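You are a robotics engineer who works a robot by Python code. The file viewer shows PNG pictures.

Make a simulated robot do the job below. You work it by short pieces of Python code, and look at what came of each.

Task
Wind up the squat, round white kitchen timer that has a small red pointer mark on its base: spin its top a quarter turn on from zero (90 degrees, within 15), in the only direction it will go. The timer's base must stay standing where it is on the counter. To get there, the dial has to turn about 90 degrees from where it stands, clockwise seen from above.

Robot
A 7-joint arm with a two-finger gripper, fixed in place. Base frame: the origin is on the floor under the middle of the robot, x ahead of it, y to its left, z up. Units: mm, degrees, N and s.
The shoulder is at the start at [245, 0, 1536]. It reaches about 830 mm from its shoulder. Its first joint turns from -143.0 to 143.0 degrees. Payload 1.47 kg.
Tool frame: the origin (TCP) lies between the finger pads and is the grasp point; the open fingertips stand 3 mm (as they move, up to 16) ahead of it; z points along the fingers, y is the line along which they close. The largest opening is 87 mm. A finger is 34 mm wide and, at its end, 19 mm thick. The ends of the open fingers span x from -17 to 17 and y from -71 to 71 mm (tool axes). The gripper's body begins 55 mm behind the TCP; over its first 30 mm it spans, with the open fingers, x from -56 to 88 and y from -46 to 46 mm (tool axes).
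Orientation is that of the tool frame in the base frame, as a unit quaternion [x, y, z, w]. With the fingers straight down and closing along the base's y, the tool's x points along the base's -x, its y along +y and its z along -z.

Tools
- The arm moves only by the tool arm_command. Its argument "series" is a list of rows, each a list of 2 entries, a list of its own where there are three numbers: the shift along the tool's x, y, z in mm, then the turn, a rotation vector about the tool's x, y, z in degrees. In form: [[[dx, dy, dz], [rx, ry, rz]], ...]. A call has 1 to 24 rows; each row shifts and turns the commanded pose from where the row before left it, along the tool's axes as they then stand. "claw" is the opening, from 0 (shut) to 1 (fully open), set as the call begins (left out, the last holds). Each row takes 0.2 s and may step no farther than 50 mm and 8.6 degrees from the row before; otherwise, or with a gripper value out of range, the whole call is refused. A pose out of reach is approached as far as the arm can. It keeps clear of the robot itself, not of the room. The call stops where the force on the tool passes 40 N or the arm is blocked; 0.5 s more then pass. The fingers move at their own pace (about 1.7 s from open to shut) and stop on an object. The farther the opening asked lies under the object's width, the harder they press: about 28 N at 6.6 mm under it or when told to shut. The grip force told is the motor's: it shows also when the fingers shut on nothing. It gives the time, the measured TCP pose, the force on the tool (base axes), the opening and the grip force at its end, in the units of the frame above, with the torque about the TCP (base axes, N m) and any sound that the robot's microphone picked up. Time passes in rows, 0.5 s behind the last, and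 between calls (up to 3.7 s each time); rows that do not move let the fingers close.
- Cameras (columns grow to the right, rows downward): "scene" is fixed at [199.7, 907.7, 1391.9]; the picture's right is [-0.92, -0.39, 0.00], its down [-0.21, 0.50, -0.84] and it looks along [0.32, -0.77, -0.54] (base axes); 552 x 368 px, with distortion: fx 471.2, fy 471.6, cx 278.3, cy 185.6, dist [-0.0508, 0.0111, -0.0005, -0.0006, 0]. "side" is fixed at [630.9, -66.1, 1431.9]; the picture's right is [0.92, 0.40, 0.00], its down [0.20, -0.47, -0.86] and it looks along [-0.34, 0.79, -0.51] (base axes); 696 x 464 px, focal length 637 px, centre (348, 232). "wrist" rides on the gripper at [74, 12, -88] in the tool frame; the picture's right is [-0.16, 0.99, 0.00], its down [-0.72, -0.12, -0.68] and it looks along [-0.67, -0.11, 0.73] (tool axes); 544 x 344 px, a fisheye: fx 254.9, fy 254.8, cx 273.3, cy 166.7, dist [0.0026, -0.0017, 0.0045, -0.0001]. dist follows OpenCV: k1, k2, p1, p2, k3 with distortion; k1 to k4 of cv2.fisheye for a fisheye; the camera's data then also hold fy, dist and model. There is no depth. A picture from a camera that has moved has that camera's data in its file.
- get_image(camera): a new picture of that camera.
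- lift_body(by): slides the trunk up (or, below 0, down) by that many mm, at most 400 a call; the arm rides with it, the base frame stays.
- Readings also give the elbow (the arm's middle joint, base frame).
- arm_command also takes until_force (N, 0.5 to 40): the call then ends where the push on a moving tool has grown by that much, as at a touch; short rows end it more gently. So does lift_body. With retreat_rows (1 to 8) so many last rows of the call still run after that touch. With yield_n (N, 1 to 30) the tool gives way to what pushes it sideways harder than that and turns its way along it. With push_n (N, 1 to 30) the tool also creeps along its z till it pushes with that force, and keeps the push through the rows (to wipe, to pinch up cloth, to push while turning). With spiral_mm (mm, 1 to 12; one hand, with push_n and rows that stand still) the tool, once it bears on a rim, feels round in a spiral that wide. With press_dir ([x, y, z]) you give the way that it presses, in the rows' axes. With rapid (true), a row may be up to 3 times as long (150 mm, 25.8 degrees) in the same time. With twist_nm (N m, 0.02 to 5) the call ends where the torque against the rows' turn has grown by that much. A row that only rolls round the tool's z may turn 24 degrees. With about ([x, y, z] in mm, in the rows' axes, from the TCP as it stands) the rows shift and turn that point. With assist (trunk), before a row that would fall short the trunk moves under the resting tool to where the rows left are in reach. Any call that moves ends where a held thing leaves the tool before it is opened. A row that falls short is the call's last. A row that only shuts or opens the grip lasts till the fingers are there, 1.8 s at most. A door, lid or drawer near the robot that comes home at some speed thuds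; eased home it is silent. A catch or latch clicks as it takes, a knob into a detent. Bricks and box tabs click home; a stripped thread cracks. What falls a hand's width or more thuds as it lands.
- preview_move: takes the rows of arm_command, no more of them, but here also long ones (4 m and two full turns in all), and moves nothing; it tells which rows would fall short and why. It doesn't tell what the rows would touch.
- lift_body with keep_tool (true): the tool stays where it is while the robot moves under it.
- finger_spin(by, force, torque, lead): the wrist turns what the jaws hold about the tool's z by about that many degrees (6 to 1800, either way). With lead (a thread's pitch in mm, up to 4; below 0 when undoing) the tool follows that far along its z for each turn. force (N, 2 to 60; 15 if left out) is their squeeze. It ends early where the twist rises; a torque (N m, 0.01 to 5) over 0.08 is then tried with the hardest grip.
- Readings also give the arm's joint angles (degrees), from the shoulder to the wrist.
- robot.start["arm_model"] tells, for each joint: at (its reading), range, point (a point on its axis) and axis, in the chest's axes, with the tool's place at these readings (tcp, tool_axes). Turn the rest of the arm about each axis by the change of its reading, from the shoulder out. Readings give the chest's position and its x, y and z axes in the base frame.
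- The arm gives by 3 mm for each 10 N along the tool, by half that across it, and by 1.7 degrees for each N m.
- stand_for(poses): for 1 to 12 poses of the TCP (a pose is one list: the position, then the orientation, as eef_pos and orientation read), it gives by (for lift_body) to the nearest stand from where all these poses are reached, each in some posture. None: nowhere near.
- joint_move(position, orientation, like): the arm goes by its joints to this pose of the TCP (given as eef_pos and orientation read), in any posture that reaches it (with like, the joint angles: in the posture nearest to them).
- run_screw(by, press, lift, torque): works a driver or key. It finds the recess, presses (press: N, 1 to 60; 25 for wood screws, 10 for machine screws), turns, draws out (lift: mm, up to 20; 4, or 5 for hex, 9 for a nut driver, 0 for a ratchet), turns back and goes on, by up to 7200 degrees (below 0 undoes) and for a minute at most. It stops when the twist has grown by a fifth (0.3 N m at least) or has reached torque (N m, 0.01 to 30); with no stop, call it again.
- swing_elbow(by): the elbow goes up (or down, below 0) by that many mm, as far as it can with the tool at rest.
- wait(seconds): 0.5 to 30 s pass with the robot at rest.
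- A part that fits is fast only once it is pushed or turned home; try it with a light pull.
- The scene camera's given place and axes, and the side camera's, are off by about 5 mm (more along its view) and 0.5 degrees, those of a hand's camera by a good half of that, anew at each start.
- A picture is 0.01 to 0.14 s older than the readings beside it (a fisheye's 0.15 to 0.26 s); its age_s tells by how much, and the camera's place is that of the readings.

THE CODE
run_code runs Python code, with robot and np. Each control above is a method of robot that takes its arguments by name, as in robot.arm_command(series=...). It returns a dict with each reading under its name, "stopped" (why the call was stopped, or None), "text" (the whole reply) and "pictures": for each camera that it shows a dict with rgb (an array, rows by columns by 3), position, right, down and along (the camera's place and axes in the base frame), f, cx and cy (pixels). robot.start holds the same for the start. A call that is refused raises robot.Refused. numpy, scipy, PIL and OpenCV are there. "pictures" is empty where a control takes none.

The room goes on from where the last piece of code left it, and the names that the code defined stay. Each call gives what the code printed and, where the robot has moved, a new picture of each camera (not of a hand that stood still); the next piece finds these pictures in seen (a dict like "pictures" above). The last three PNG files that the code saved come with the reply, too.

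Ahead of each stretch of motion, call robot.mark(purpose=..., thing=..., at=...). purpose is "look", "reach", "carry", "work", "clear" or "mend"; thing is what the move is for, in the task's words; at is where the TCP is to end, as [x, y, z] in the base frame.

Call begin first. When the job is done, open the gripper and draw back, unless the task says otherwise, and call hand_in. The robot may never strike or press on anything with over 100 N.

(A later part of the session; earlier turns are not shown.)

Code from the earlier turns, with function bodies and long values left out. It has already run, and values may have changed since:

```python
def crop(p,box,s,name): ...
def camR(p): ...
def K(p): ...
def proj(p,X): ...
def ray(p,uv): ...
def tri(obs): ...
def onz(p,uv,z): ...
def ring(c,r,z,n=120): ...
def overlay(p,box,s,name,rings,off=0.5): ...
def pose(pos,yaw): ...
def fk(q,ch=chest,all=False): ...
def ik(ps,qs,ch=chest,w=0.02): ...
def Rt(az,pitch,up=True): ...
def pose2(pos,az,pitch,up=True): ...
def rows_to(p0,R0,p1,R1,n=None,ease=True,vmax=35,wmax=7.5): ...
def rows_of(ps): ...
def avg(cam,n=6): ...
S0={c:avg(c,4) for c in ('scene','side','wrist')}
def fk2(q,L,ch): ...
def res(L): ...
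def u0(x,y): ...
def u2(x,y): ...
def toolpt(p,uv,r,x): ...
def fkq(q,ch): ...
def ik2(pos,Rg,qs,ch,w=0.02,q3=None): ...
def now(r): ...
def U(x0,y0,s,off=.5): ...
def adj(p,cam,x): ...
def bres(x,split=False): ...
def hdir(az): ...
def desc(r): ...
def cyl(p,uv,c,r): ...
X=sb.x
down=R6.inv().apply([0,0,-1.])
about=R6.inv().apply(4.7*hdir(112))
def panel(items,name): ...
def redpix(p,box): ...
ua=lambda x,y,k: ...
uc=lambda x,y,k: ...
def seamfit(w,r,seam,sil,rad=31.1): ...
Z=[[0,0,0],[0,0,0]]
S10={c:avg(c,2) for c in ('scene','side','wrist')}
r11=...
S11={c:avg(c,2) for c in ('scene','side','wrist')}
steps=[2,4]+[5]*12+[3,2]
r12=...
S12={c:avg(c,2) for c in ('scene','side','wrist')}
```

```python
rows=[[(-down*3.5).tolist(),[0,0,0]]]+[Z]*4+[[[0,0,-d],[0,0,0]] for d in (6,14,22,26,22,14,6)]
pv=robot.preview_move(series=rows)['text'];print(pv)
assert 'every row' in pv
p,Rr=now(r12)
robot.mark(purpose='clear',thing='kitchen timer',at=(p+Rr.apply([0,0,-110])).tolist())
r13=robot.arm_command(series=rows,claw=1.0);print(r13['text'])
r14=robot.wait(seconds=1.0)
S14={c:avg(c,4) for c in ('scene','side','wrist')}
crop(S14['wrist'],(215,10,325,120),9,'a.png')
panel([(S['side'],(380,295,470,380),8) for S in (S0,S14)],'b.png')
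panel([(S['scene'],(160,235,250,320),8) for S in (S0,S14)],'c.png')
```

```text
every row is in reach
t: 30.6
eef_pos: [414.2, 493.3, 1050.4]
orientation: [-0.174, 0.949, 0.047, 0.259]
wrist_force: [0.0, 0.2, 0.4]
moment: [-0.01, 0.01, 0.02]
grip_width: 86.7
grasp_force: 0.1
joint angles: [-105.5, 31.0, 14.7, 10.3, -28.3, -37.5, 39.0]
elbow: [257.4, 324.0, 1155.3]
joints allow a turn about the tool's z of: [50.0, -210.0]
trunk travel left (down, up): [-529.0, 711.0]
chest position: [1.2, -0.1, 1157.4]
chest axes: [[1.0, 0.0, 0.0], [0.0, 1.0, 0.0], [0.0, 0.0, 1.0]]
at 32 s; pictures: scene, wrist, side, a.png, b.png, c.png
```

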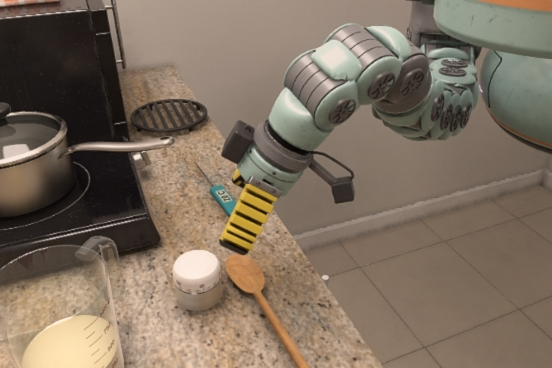

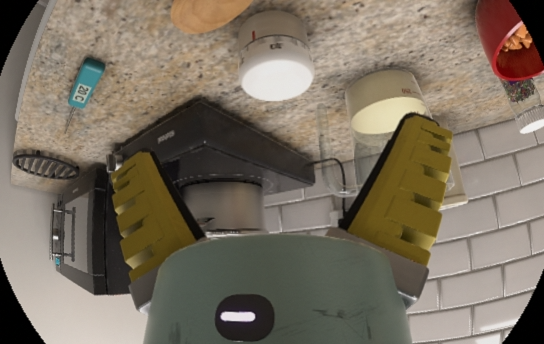

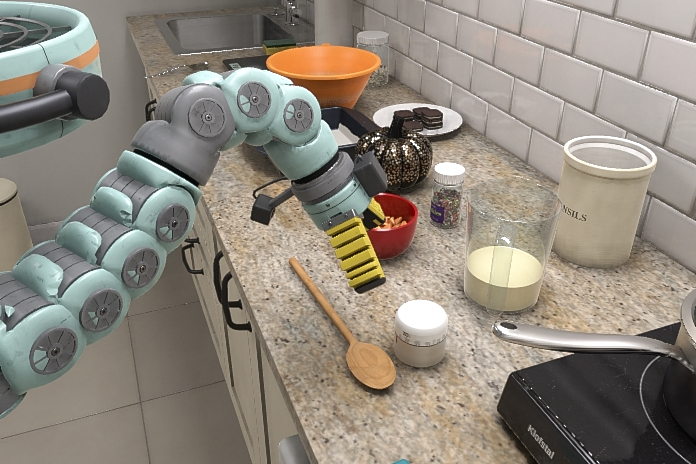

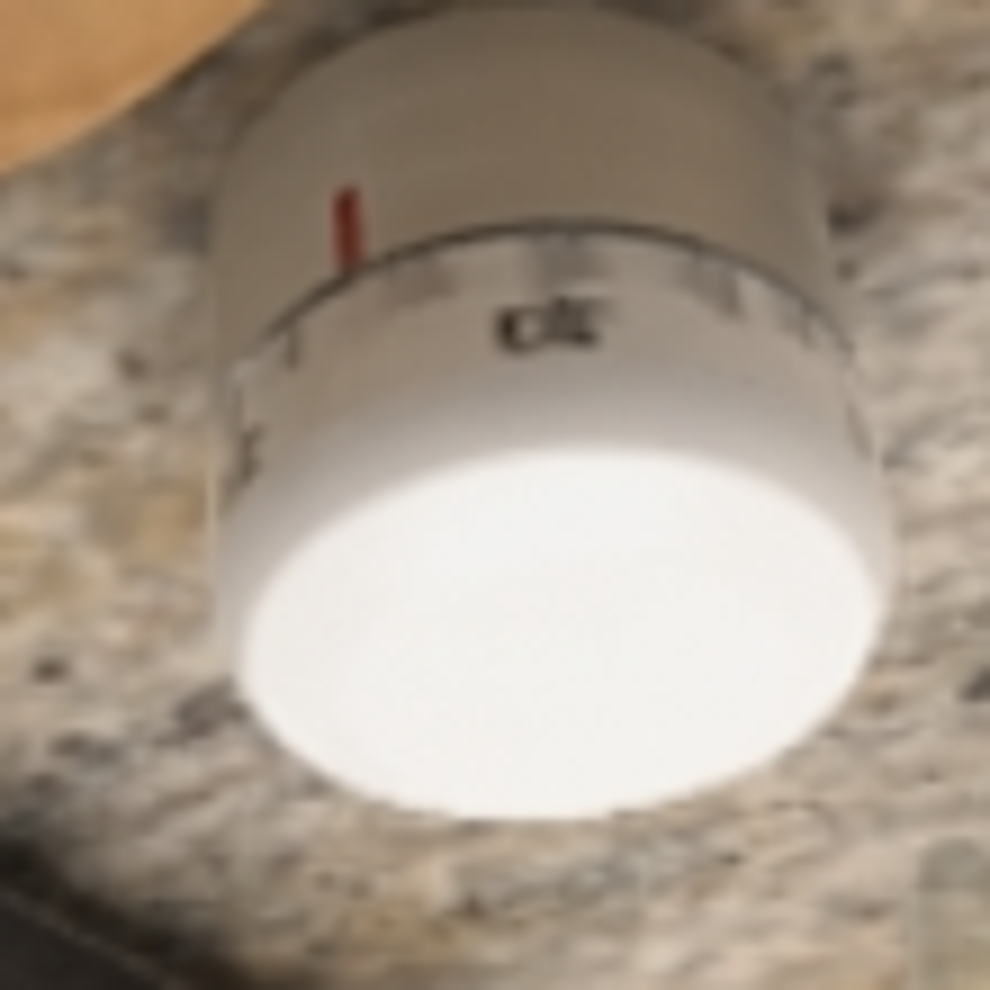

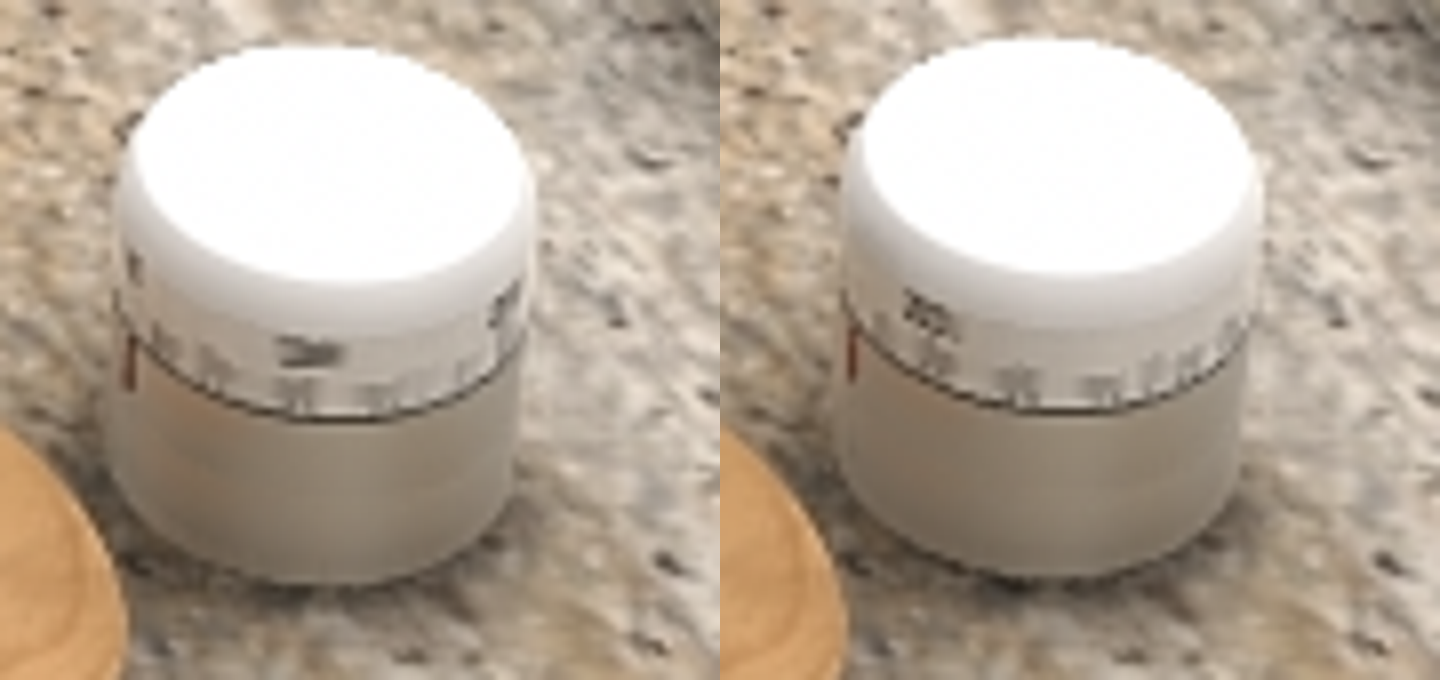

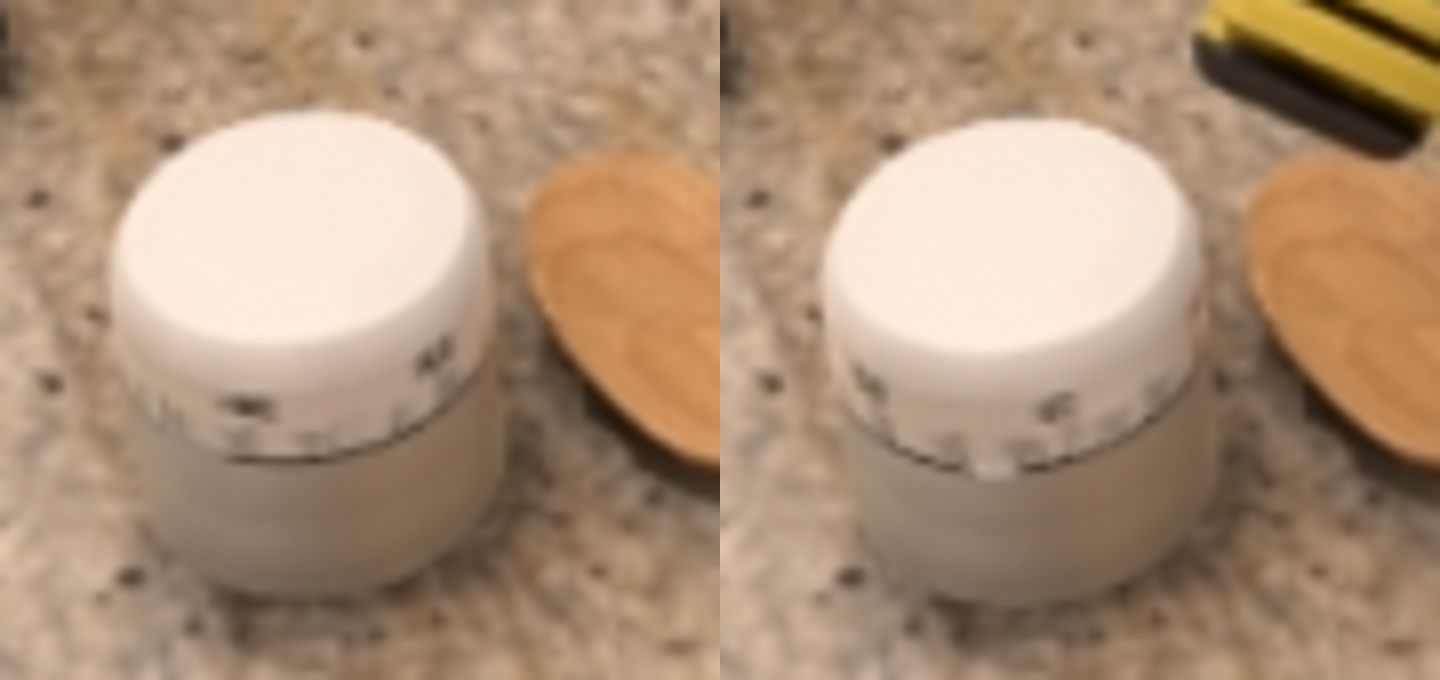

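```python
w=adj(S14['wrist'],'wrist',X);uu=U(215,10,9)
sf=seamfit(w,r14,[uu(*a) for a in [(262,340),(330,283),(440,240),(560,225),(680,240),(780,285),(845,340)]],[uu(212,560),uu(893,560),uu(828,200),uu(212,260)])
cc=sf[0][:2];red=cyl(w,uu(348,230),cc,31.2)[0];ten=cyl(w,uu(553,326),cc,31.2)[0]
print(sf,'red',red,'ten',ten,'dial',60+red-ten)
sd_=adj(S0['side'],'side',X)
print('shift',onz(sd_,(380+(1057-720)/8,295+156/8),965)-onz(sd_,(380+332/8,295+164/8),965))
```

```text
(array([470.92, 514.61, 939.69]), array([  56.92,   21.21, -111.11]), np.float64(1.3872553183015555)) red -135.3 ten -166.7 dial 91.39999999999998
shift [0.09 2.12 0.  ]
at 32 s; pictures: none, as the robot has not moved
```

Request:
hand_in()

```text
Handed in.
```

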